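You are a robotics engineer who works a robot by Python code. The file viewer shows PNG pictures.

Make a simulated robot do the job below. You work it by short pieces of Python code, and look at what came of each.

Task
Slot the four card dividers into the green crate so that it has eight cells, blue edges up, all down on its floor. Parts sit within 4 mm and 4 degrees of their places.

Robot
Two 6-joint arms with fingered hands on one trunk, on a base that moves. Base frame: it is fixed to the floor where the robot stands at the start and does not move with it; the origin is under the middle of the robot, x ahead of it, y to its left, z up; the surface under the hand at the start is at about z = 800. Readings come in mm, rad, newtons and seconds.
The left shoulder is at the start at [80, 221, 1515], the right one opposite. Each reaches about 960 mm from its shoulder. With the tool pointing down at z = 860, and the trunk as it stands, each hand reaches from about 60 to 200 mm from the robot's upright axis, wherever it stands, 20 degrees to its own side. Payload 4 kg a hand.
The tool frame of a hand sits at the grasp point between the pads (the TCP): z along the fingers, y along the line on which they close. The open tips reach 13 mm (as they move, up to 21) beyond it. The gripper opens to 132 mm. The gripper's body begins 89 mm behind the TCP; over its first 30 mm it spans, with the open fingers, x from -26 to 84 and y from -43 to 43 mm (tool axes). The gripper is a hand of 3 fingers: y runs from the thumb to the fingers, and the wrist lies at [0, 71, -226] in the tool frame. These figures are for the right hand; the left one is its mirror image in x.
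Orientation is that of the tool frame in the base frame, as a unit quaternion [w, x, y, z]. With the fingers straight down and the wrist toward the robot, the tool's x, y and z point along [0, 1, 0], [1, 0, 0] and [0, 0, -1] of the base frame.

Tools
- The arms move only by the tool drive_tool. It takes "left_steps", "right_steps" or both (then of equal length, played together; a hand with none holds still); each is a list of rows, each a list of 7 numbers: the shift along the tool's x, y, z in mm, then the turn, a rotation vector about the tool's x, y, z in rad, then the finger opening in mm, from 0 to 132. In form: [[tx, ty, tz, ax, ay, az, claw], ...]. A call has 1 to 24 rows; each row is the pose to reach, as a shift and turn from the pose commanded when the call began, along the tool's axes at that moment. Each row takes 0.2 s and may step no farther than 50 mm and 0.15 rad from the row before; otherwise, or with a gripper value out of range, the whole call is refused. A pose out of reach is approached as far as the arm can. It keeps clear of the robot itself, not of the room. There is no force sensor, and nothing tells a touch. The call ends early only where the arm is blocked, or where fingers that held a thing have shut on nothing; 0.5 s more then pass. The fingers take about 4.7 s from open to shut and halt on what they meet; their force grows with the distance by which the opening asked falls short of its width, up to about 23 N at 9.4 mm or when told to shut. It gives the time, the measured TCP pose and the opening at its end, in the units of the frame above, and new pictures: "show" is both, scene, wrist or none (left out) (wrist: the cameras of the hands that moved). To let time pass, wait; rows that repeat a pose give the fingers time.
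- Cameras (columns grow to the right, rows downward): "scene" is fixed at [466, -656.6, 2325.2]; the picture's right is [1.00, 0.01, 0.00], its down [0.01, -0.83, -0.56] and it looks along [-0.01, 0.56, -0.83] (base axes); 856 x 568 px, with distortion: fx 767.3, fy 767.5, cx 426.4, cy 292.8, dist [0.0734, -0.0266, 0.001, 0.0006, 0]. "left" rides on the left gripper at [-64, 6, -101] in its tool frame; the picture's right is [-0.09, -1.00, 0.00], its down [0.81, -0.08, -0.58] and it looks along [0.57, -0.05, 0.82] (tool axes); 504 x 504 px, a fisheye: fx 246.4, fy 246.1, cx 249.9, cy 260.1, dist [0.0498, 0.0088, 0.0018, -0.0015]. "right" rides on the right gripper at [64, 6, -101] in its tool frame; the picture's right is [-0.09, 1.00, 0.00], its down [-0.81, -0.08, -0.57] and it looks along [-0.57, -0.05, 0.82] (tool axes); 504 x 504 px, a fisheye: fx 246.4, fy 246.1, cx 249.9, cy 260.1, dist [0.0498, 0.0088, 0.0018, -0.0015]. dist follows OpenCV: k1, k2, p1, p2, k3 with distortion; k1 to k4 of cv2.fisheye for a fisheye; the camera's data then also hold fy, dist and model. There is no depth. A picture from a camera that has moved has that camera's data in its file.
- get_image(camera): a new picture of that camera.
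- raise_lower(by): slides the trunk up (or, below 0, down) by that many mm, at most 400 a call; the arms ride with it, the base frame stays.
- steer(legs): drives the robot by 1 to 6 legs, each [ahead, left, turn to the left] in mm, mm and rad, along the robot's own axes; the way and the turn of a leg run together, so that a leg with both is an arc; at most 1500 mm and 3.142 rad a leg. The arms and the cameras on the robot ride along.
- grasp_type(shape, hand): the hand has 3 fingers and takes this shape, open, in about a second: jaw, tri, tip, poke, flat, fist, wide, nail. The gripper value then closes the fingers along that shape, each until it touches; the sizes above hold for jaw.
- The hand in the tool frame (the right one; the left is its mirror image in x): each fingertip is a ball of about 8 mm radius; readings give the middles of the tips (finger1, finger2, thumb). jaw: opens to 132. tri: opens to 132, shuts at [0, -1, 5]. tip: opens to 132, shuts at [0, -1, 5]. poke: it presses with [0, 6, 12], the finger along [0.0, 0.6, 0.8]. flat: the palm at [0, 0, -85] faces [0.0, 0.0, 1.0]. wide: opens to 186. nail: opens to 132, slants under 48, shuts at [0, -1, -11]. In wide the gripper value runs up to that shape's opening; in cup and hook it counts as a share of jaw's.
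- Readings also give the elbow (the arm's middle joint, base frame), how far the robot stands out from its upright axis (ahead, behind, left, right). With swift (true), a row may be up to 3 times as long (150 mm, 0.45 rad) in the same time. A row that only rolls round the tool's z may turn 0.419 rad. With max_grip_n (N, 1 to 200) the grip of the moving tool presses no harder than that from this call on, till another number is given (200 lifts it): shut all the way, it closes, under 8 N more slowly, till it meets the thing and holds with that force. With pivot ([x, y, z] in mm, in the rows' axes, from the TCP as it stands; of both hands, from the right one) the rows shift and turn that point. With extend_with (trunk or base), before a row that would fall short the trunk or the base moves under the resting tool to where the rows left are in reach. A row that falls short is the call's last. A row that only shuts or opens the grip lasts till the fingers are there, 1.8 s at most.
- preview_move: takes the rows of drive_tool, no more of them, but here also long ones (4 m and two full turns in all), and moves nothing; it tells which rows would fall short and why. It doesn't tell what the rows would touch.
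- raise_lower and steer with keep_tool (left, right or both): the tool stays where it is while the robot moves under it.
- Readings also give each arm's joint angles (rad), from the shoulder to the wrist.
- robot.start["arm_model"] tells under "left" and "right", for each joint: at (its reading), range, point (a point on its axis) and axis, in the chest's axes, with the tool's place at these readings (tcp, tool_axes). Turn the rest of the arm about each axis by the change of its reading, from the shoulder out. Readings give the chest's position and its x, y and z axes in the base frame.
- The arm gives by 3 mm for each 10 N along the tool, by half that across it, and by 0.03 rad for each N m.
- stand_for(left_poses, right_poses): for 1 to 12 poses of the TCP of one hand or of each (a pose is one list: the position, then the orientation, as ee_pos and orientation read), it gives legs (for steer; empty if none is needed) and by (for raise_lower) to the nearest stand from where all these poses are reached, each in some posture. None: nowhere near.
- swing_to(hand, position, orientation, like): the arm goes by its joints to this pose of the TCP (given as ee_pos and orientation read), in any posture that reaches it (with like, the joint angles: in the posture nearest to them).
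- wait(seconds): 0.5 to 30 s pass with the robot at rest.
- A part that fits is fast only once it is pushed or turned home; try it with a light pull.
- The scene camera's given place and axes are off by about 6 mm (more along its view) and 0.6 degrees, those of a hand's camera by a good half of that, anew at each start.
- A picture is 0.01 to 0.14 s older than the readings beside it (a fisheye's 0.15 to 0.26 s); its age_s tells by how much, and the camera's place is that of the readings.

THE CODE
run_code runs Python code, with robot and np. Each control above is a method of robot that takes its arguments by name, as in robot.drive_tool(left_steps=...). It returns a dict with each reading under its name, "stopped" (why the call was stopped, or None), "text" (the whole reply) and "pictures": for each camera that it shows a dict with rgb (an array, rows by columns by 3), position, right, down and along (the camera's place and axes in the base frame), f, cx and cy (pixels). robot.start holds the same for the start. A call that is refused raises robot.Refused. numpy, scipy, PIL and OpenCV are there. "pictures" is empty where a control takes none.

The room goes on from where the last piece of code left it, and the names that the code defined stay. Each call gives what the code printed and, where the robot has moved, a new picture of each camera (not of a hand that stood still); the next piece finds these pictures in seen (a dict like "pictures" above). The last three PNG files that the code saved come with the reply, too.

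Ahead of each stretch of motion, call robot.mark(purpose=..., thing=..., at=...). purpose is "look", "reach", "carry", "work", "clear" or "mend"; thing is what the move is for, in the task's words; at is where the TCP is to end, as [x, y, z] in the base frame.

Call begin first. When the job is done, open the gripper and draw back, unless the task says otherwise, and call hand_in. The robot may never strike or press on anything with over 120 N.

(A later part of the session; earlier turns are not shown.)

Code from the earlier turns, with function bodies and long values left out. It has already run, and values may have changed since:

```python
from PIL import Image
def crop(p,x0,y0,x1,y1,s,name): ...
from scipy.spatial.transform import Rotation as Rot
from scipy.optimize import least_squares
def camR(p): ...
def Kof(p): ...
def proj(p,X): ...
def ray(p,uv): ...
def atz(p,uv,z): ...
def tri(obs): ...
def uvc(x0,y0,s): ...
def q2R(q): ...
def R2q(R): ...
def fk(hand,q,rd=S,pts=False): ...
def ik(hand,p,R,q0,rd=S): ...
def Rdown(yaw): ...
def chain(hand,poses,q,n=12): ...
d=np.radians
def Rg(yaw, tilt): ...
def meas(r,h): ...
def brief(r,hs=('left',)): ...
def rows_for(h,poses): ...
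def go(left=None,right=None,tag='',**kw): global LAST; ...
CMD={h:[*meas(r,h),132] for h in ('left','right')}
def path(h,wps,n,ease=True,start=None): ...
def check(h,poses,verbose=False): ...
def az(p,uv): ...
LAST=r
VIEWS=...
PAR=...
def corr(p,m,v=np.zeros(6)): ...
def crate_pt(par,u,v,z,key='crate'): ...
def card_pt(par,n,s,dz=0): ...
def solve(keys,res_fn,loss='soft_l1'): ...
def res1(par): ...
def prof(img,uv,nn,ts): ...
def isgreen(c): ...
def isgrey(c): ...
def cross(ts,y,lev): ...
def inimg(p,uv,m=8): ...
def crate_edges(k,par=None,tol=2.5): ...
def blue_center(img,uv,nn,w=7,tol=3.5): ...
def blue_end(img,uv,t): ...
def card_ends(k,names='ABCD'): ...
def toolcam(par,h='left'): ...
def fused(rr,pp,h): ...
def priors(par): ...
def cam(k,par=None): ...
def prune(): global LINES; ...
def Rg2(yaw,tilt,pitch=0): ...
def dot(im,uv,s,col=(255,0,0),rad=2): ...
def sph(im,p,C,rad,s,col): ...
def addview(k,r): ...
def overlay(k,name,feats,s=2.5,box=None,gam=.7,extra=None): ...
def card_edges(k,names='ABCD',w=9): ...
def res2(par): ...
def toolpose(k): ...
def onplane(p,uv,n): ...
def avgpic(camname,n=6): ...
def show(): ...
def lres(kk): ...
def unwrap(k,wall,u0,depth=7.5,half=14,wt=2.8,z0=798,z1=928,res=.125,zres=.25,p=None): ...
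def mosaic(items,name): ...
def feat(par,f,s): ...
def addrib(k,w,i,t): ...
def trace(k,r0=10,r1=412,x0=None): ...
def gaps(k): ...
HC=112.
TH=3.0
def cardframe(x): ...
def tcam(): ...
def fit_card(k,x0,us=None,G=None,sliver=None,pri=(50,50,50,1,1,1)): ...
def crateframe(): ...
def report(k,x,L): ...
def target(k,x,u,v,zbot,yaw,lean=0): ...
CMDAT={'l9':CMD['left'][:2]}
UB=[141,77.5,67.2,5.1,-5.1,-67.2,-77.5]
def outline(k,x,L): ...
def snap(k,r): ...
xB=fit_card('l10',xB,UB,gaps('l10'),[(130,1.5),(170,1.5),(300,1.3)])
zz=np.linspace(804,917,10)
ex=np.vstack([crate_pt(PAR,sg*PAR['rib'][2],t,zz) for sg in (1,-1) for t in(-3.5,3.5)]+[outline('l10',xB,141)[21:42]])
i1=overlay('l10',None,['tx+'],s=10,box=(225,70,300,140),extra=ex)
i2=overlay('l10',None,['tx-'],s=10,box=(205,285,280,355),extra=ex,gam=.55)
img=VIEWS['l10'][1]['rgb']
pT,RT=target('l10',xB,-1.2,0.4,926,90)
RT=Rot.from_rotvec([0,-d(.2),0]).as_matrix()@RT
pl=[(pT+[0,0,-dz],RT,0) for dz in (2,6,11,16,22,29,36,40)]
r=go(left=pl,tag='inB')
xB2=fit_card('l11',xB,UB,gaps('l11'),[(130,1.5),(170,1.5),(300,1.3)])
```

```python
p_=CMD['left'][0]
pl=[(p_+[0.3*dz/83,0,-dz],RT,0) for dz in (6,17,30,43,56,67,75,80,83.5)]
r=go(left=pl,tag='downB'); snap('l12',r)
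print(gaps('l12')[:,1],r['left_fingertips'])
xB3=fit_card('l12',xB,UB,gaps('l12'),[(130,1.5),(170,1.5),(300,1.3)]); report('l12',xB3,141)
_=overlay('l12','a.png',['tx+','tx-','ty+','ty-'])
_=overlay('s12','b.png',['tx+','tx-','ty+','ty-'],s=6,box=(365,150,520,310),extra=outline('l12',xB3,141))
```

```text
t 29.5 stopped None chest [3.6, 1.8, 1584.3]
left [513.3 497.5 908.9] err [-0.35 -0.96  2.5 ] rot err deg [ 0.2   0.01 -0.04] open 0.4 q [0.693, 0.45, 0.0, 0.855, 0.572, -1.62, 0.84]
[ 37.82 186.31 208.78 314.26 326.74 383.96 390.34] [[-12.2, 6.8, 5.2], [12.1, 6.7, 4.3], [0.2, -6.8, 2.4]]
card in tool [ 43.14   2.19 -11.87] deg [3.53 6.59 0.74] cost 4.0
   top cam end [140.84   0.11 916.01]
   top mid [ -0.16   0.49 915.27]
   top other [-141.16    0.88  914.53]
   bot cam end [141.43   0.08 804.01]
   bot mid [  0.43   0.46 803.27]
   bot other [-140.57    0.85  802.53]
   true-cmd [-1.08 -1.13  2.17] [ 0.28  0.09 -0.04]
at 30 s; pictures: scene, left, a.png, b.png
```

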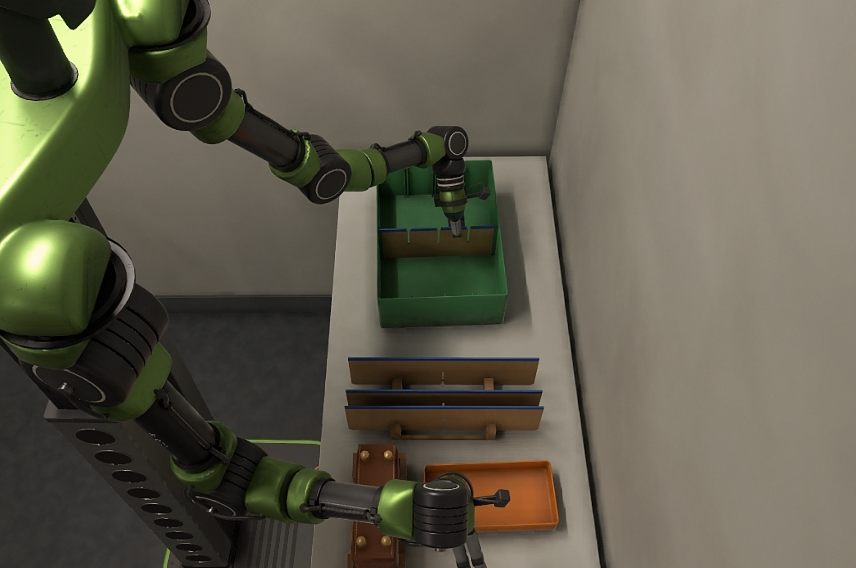

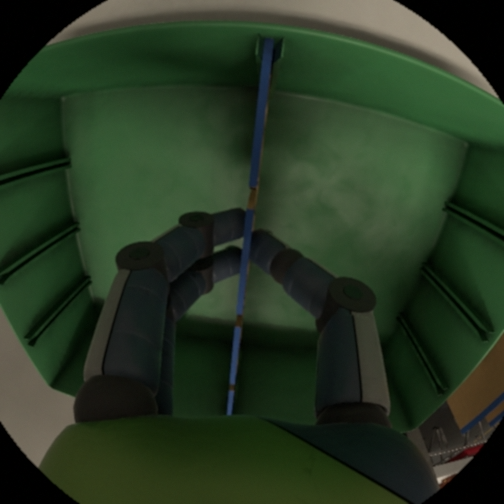

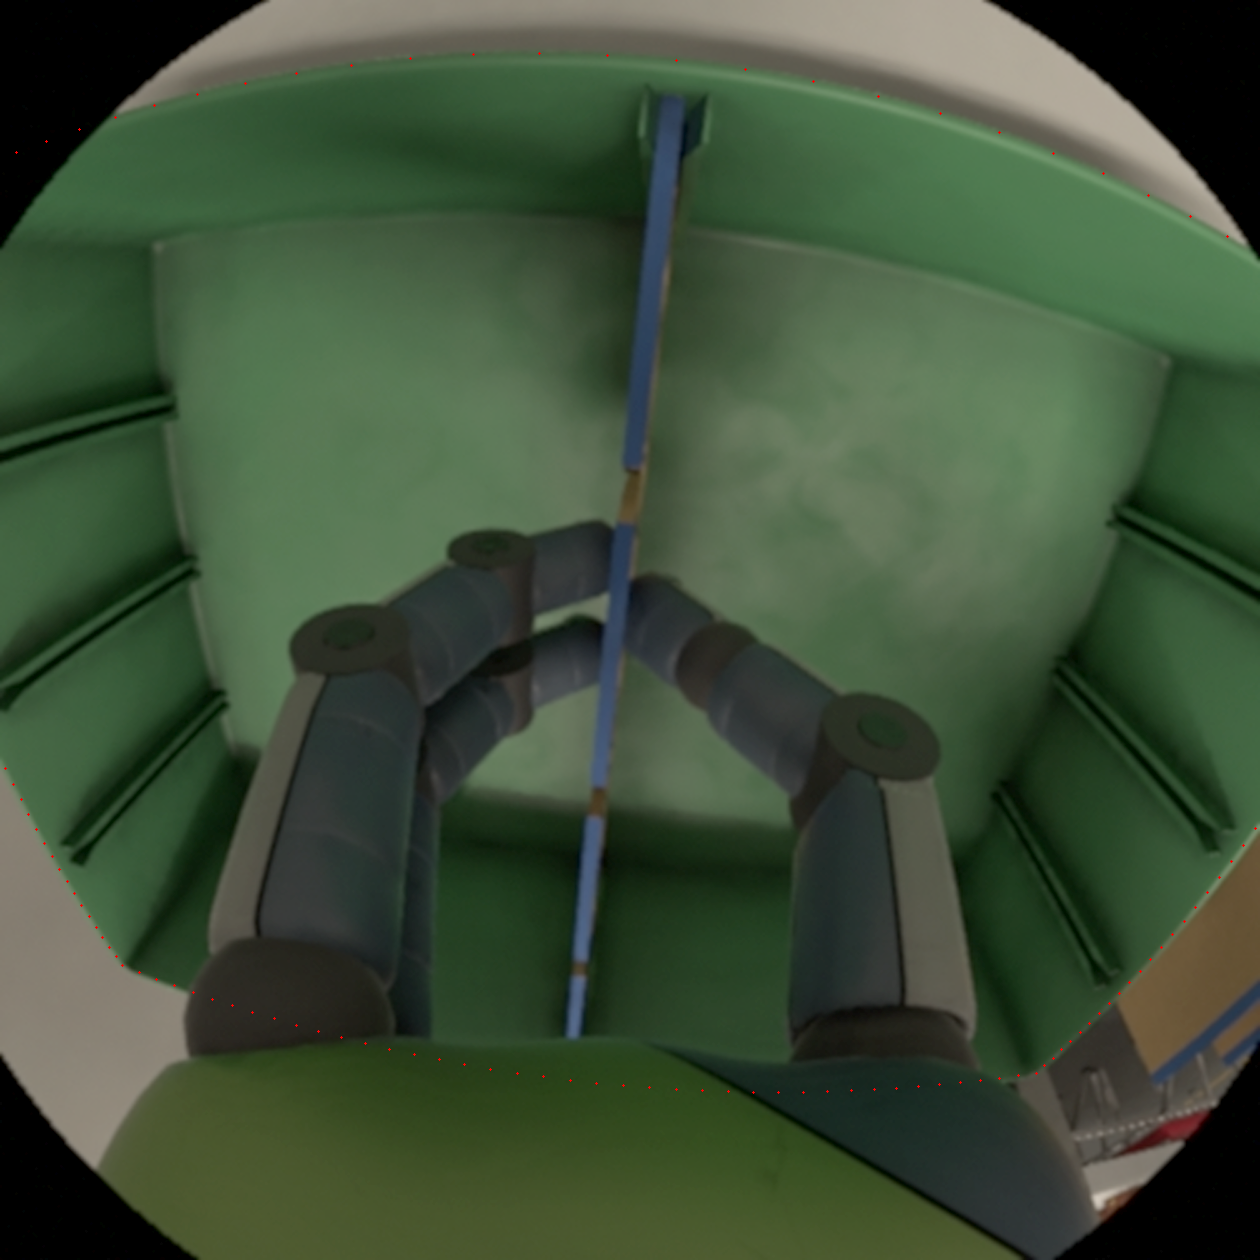

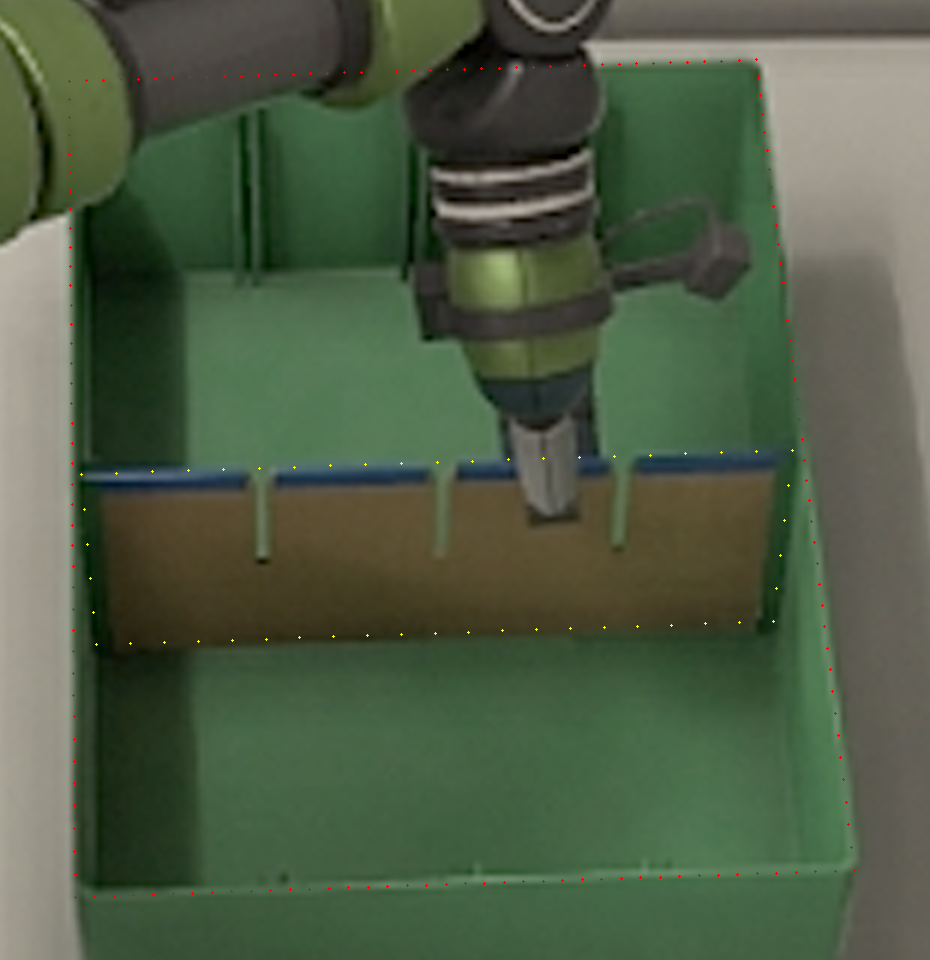

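```python
p_=CMD['left'][0]
robot.mark(purpose='clear',thing='short card divider',at=[float(x) for x in p_+[0,0,30]])
r=go(left=[(p_+[0,0,.7],RT,16)],tag='relB'); snap('l13',r); print(gaps('l13')[:,1])
robot.mark(purpose='reach',thing='first long card divider',at=[519,138,909])
RA=Rg2(90.8,12,1.3)
pl=path('left',[(p_+[0,0,28],RT,16),(p_+[0,-45,72],RT,16),([519,190,978],RA,16),([520,140,942],RA,16)],17); check('left',pl)
r=go(left=pl,tag='preA'); snap('l14',r)
_=overlay('l14','a.png',['A','C','D','ty-','by-'])
_=overlay('s14','b.png',['tx+','tx-','ty+','ty-','A','C','D'],s=4,box=(330,150,560,445))
```

```text
t 30.7 stopped None chest [3.7, 1.7, 1584.2]
left [513.2 498.  908.8] err [-0.45 -0.46  1.7 ] rot err deg [0.2  0.   0.07] open 16.9 q [0.693, 0.452, 0.0, 0.852, 0.572, -1.62, 0.84]
[ 37.63 187.29 209.63 314.83 327.1  384.26 390.5 ]
left min [-0.04  0.03  0.    0.87  0.57 -1.81  0.86] max [ 0.69  0.46  0.    1.62  0.69 -1.35  1.46] step 29.6 0.011
t 35.1 stopped None chest [3.3, 0.5, 1584.2]
left [519.  138.3 942.9] err [-1.  -1.7  0.9] rot err deg [ 0.24 -0.07 -0.11] open 17.0 q [-0.047, 0.023, 0.0, 1.529, 0.679, -1.353, 1.471]
at 35 s; pictures: scene, left, a.png, b.png
```

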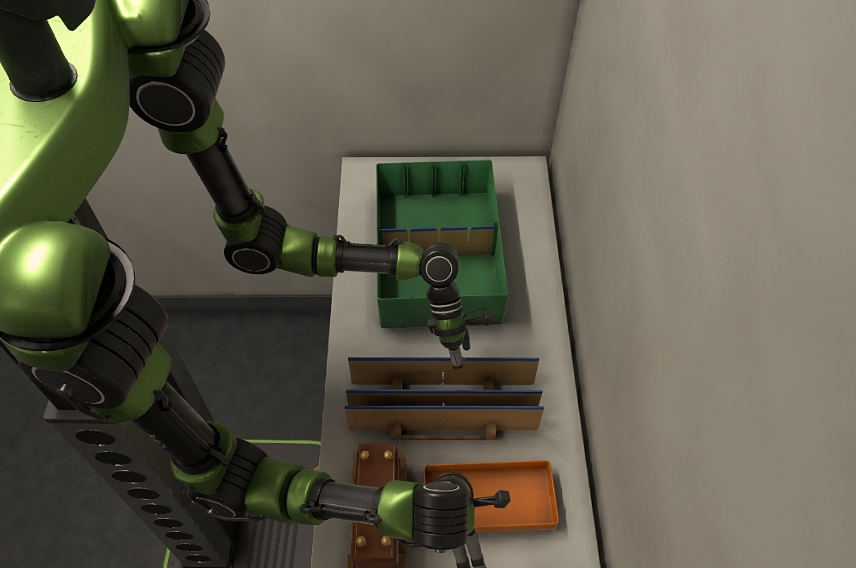

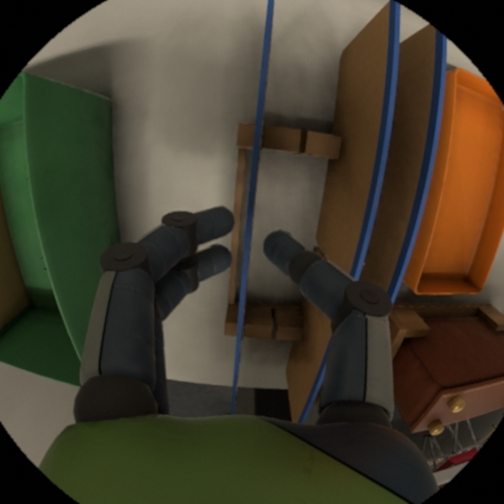

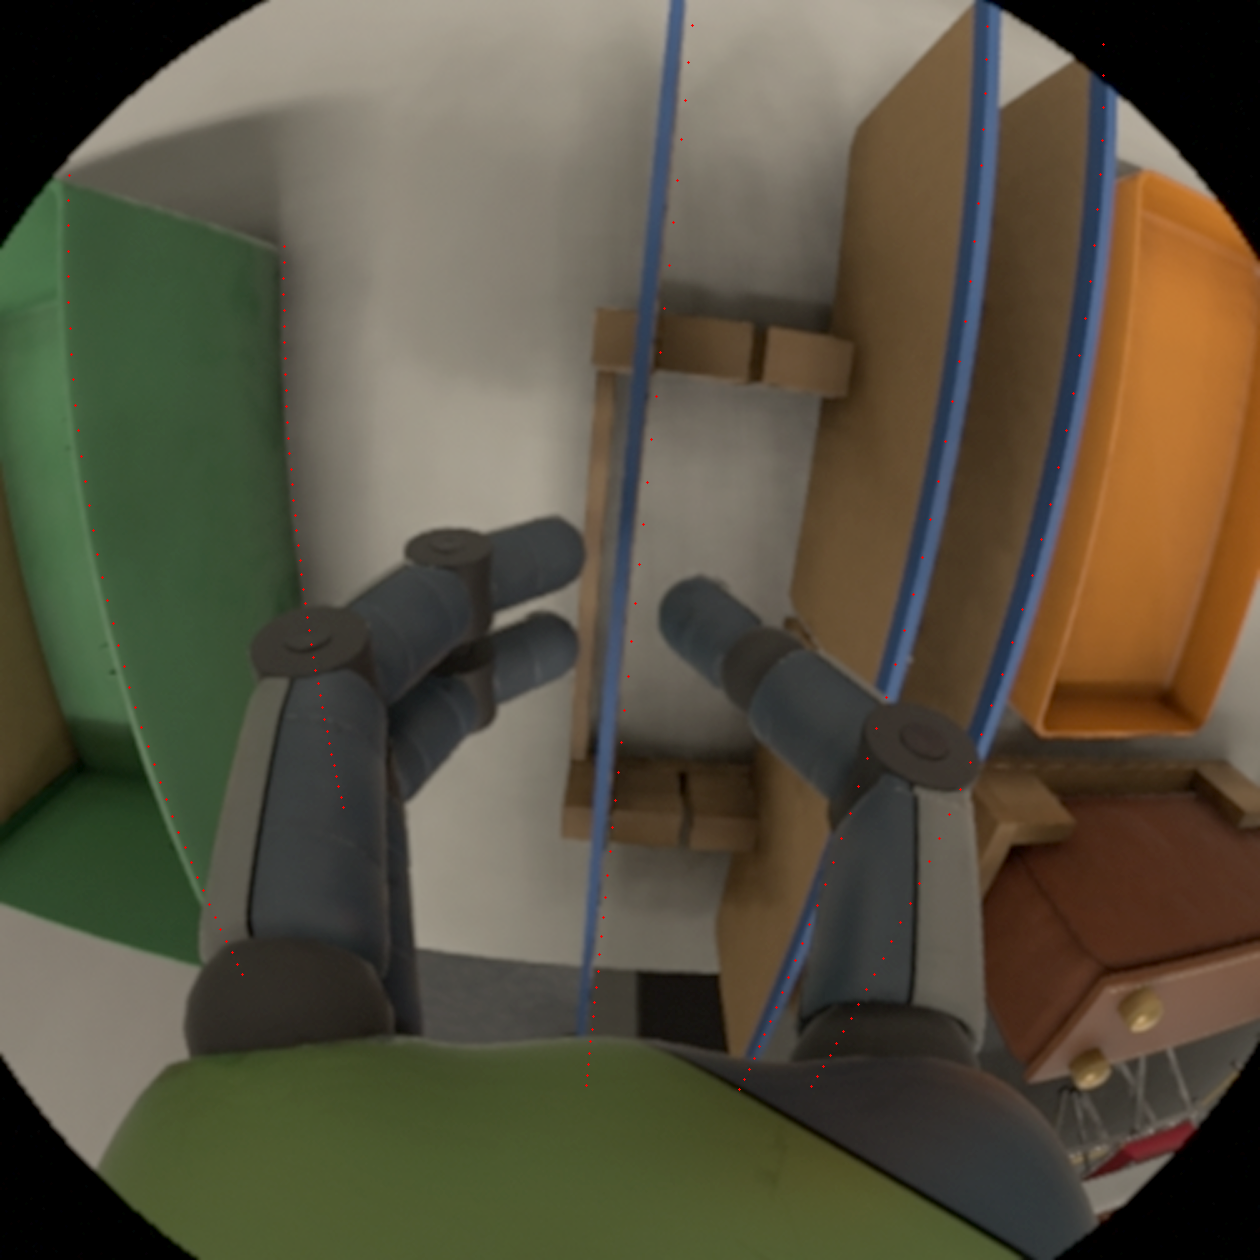

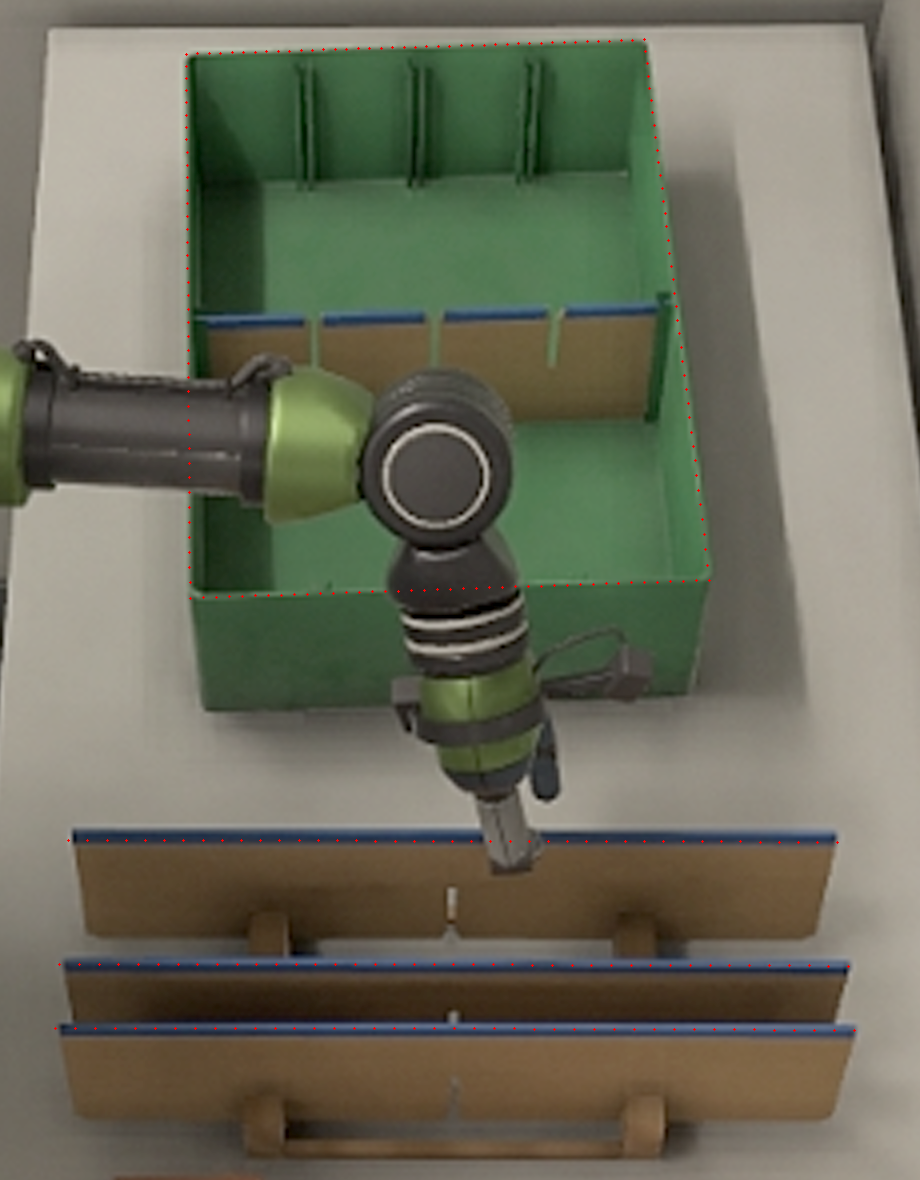

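```python
def topline(k):
    T=trace(k); ok=~np.isnan(T[:,1]); T=T[ok]; X=np.array([atz(cam(k),((t[1]+t[2])/2,t[0]),918.5) for t in T[::3]])
    co=np.polyfit(X[:,0]-519,X[:,1],1); rs=X[:,1]-np.polyval(co,X[:,0]-519); m=abs(rs)<max(.4,2*rs.std()); co=np.polyfit(X[m,0]-519,X[m,1],1)
    print('top line y at 519: %.2f yaw %.2f sd %.2f'%(co[1],np.degrees(co[0]),rs.std())); return co
co=topline('l14'); pt,Rt=toolpose('l14'); print(pt)
dy=co[1]-0.8-pt[1]; print(dy)
if abs(dy)<4:
    RA=Rg2(90+np.degrees(co[0])+.3,12,1.3); pg=CMD['left'][0]+[0,dy,0]; pg[2]=908.5
    pl=path('left',[(pg,RA,10)],5)+[(pg,RA,0)]
    r=go(left=pl,tag='gripA'); snap('l15',r); print(r['left_fingertips'])
    _=overlay('l15','a.png',['C','D','ty-','by-'])
```

```text
top line y at 519: 138.73 yaw 0.94 sd 0.17
[518.83 138.09 942.96]
-0.1566463234351545
t 37.6 stopped None chest [3.5, 0.5, 1584.2]
left [518.2 138.9 909. ] err [-1.8  -0.94  0.5 ] rot err deg [ 0.18 -0.07  0.03] open 0.0 q [-0.045, 0.04, 0.0, 1.41, 0.695, -1.269, 1.412]
[[-11.8, 7.5, 5.1], [11.3, 8.2, 4.8], [0.0, -6.7, 2.8]]
at 38 s; pictures: scene, left, a.png
```

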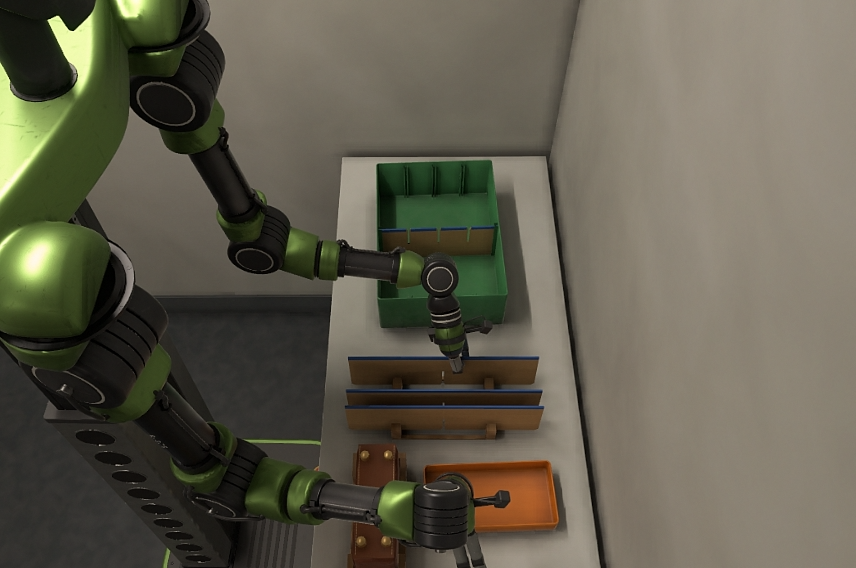

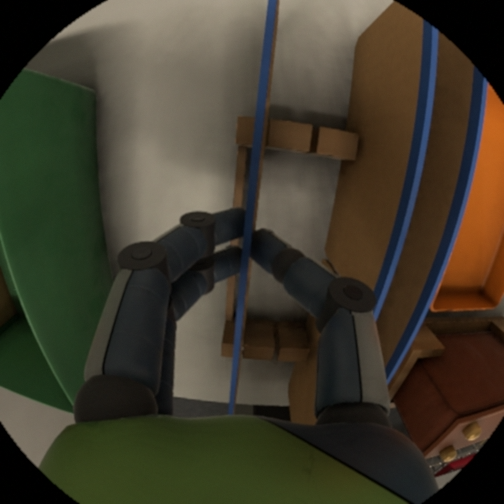

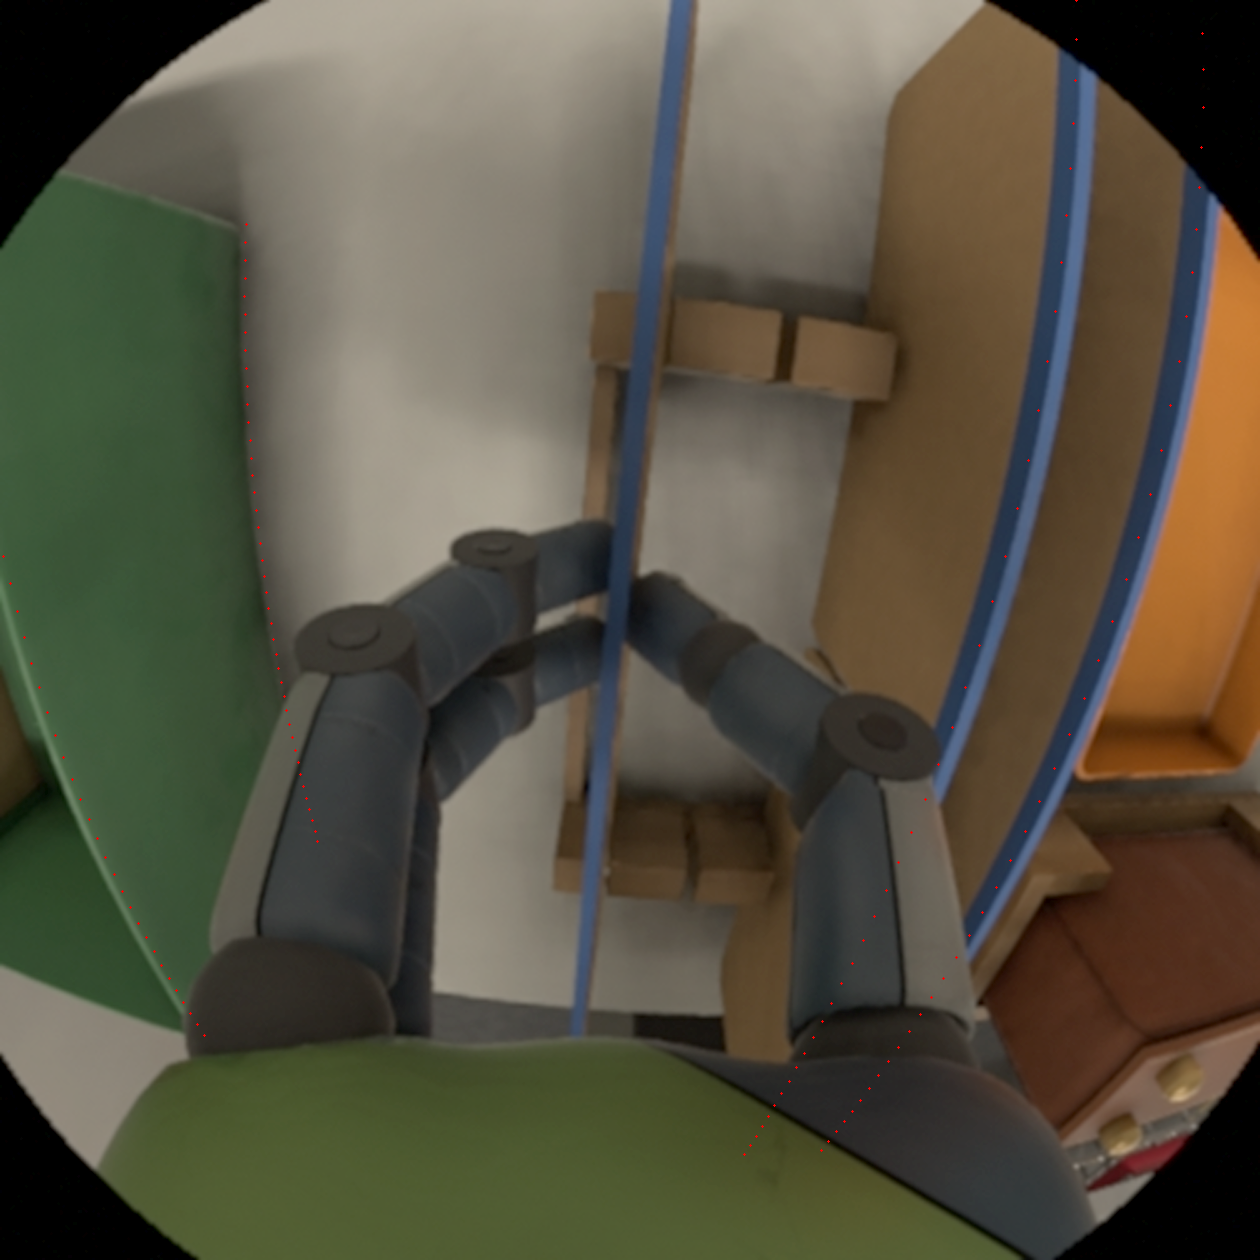

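```python
def refine_view(k,lines,pri=(.6,.6,.6,.0015,.0015,.0015)):
    def f(par):
        C=cam(k,par); out=[par['v'+k]/np.array(pri)]
        for _,ft,s,uv,nn in lines: out.append(((proj(C,feat(par,ft,s))-uv)*nn).sum(1)/((0.3 if ft[0]!='b' else .6)*np.sqrt(max(len(s)/3,1))))
        return np.concatenate(out)
    o,_=solve(['v'+k],f); print(k,'view corr',PAR['v'+k][:3],PAR['v'+k][3:]*1000,'cost %.1f'%o.cost)
    print('   '+'; '.join('%s %d %.2f %.2f'%(ft,len(s),*(lambda e:(e.mean(),e.std()))(((proj(cam(k),feat(PAR,ft,s))-uv)*nn).sum(1))) for _,ft,s,uv,nn in lines))
refine_view('l14',card_edges('l14','CD',10)+crate_edges('l14')); refine_view('l15',card_edges('l15','CD',12)+crate_edges('l15'))
def inhand(k,name):
    co=topline(k); pt,Rt=toolpose(k); print('tcp',pt); cx=PAR[name][0]+.4
    o_=Rt.T@(np.array([cx,np.polyval(co,cx-519),919.0])-pt); u=Rt.T@-np.array([1,co[0],0]); u/=np.linalg.norm(u)
    x=np.r_[o_,d(3.3),np.arctan2(-u[2],u[0]),np.arcsin(u[1])]; print(x[:3],np.degrees(x[3:])); return x
xA=inhand('l15','A')
robot.mark(purpose='carry',thing='first long card divider',at=[538,535,905])
p_=CMD['left'][0]
pl=path('left',[(p_+[0,0,134],RA,0)],8)
r=go(left=pl,tag='liftA'); snap('l16',r)
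def sliver_print(k,rows=(80,130,170,300)):
    img=VIEWS[k][1]['rgb']
    for row in rows:
        x=int(np.argmax((img[row,:,2]-img[row,:,0])[225:285]))+225; print(row,x-8); print(img[row,x-8:x+13].T.astype(int))
sliver_print('l16',(80,190))
xA2=fit_card('l16',xA,pri=(.01,50,.01,.001,.0001,1))
_=overlay('s16','b.png',[],s=6,box=(330,290,560,400),extra=outline('l16',xA2,201.5))
```

```text
l14 view corr [ 0.41 -0.5   0.84] [-0.11  1.   -0.72] cost 7.9
   C 21 0.13 0.27; D 19 -0.18 0.60; tx- 9 -0.03 0.09; by- 8 0.14 0.10
l15 view corr [ 0.25 -0.84  0.86] [1.31 0.67 0.65] cost 11.6
   C 15 -0.01 0.62; D 20 -0.12 0.57; tx- 8 -0.08 0.10
top line y at 519: 140.21 yaw 1.02 sd 0.13
tcp [518.97 138.88 907.99]
[ 31.92   1.92 -18.05] [ 3.3  12.07  0.56]
t 39.7 stopped None chest [3.4, 0.5, 1584.2]
left [ 518.1  138.4 1043.5] err [-1.9  -1.44  1.  ] rot err deg [ 0.19 -0.07 -0.09] open 0.0 q [-0.045, 0.028, 0.0, 1.819, 0.658, -1.58, 1.662]
80 257
[[120 120 110  83  52  38  37  36  36  37  38  42  55  70  80  83  83  94 112 120 122]
 [112 113 107  86  62  54  55  55  55  55  54  51  53  58  61  61  62  76 100 112 114]
 [ 98 101 102  92  81  80  84  85  86  85  82  73  62  52  44  39  40  56  82  96  98]]
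190 243
[[109  99  95  86  63  36  24  23  23  24  25  28  41  60  74  80  81  92 116 135 139]
 [ 83  79  82  80  62  40  31  33  34  34  34  34  40  50  57  60  61  76 102 125 130]
 [ 58  59  68  72  63  48  45  48  50  51  50  47  47  47  44  40  40  56  84 107 113]]
card in tool [ 31.92   2.97 -18.05] deg [ 3.3  12.07  1.43] cost 5.8
at 40 s; pictures: scene, left, b.png
```

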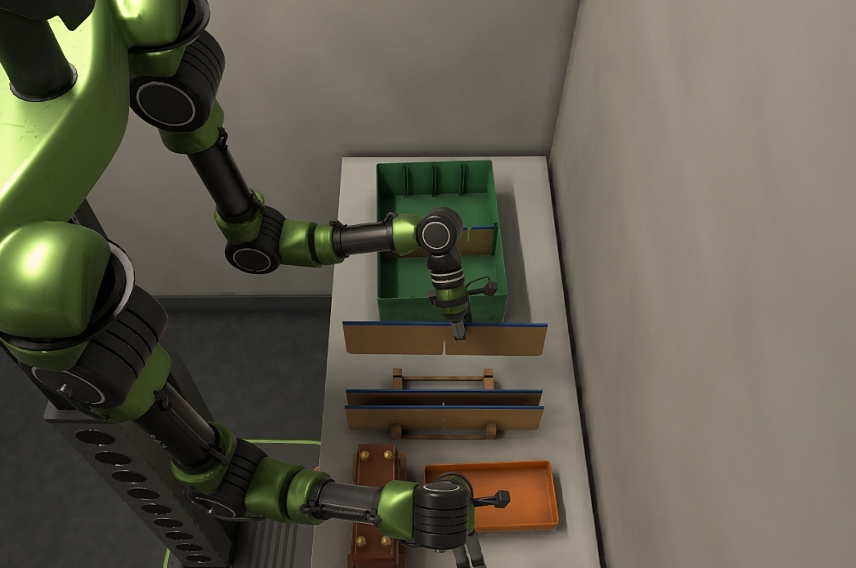

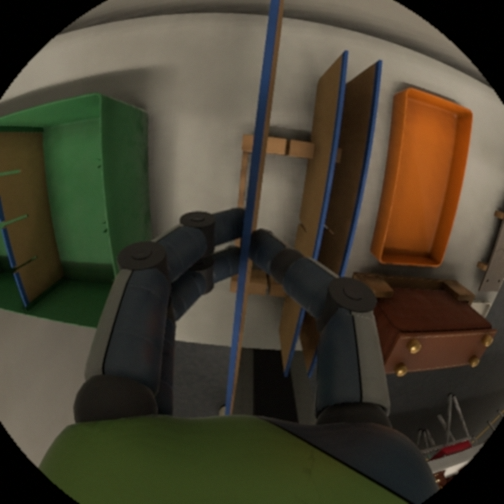

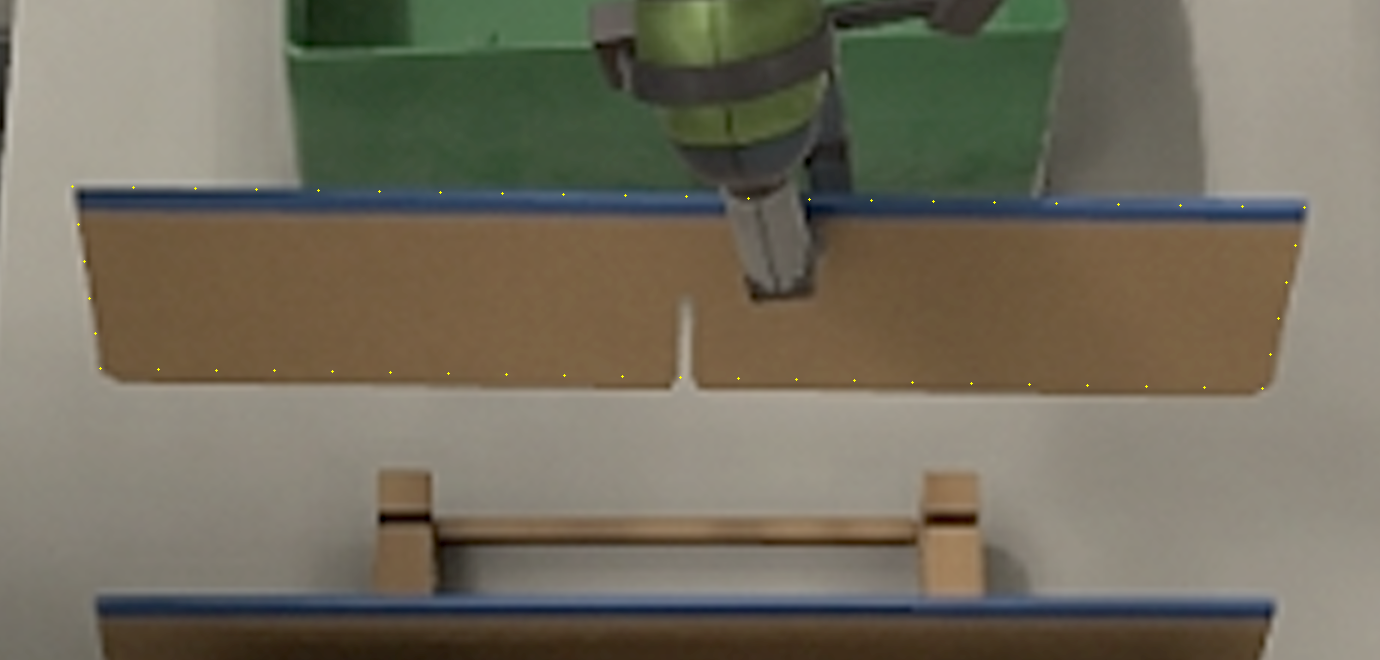

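```python
xA[4]-=d(.4); xA[2]+=.25
PRI=(.01,50,.01,1,.0001,1)
xA=fit_card('l16',xA,sliver=[(80,5.0),(190,4.9)],pri=PRI)
pT,RT=target('l16',xA,71.2,0,932,180); print(pT)
p_,R0_=CMD['left'][:2]
pl=path('left',[(pT,RT,0)],16); pl=[(p+[0,0,14*np.sin(np.pi*min(1,(i+1)/16))],R,g) for i,(p,R,g) in enumerate(pl)]; check('left',pl)
o_,Rc_=cardframe(xA); print('lowest',[round(min((p+R@(o_+Rc_@[s*202,0,HC]))[2] for s in(-1,1))) for p,R,g in pl])
pv=robot.preview_move(left_steps=rows_for('left',pl))['text']; print(pv)
def slivers(k,rows=(70,100,130,160,185,300,325,350)):
    img=VIEWS[k][1]['rgb']; out=[]
    for row in rows:
        I=img[row-1:row+2].mean(0); x=int(np.argmax((I[:,2]-I[:,0])[225:285]))+225; xs=np.arange(x,x+17); y=(I[:,0]-I[:,1])[xs]; i=y.argmax()
        if i<2 or i>13 or y[i]<3 or y[i:].min()>-8: continue
        a_=cross(xs[:i+1].astype(float),y[:i+1],(y[i]+y[0])/2); b_=cross(xs[i:].astype(float),y[i:],(y[i]+y[i:].min())/2); out.append((row,round(b_[0]-a_[-1],2)))
    print('sliver',[(a_,float(b_)) for a_,b_ in out]); return out
if pv.startswith('every row'):
    r=go(left=pl,tag='hoverA'); snap('l17',r)
    refine_view('l17',crate_edges('l17'))
    xA=fit_card('l17',xA,sliver=slivers('l17'),pri=PRI); report('l17',xA,201.5)
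    _=overlay('l17','a.png',['tx+','tx-','ty+','ty-'])
    mosaic([('l17',w,u) for w in('y+','y-') for u in(-72,0,72)],'c.png')
    _=overlay('s17','b.png',['tx+','tx-','ty+','ty-'],s=6,box=(365,110,520,310),extra=outline('l17',xA,201.5))
```

```text
card in tool [ 31.92   2.98 -17.8 ] deg [ 5.   11.67  1.42] cost 5.9
[ 539.82  535.97 1032.25]
left min [-0.02  0.02  0.    1.43  0.14 -1.57  1.68] max [ 0.57  0.31  0.    1.84  0.65 -1.12  2.55] step 27.5 0.113
lowest [943, 946, 947, 948, 949, 949, 949, 948, 947, 946, 944, 942, 939, 937, 934, 931]
every row is in reach
left fingertips at the last pose, as now bent (base frame): [[530.0, 547.0, 1031.0], [531.0, 523.0, 1027.0], [545.0, 536.0, 1030.0]]
t 44.1 stopped None chest [3.7, 0.3, 1583.8]
left [ 538.1  534.9 1033.1] err [-1.72 -1.07  0.85] rot err deg [ 0.21 -0.19 -0.27] open 0.0 q [0.572, 0.283, 0.0, 1.473, 0.147, -1.129, 2.55]
l17 view corr [ 1.89 -0.64 -0.03] [-1.14  1.74  0.68] cost 13.1
   tx+ 16 -0.03 0.64; tx- 3 -0.13 0.25; ty+ 29 0.08 0.16; ty- 13 0.03 0.15
sliver [(70, 4.89), (100, 5.05), (130, 5.01), (160, 4.88), (185, 4.77), (300, 4.62), (325, 4.82), (350, 4.44)]
card in tool [ 31.92   2.82 -17.8 ] deg [ 5.17 11.67  1.48] cost 10.5
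   top cam end [  73.34  202.82 1043.76]
   top mid [  72.54    1.32 1043.59]
   top other [  71.73 -200.18 1043.42]
   bot cam end [ 74.18 202.9  931.76]
   bot mid [ 73.37   1.41 931.59]
   bot other [  72.57 -200.09  931.43]
   true-cmd [-0.02  0.18  0.27] [ 0.14 -0.35 -0.24]
at 44 s; pictures: scene, left, a.png, c.png, b.png
```

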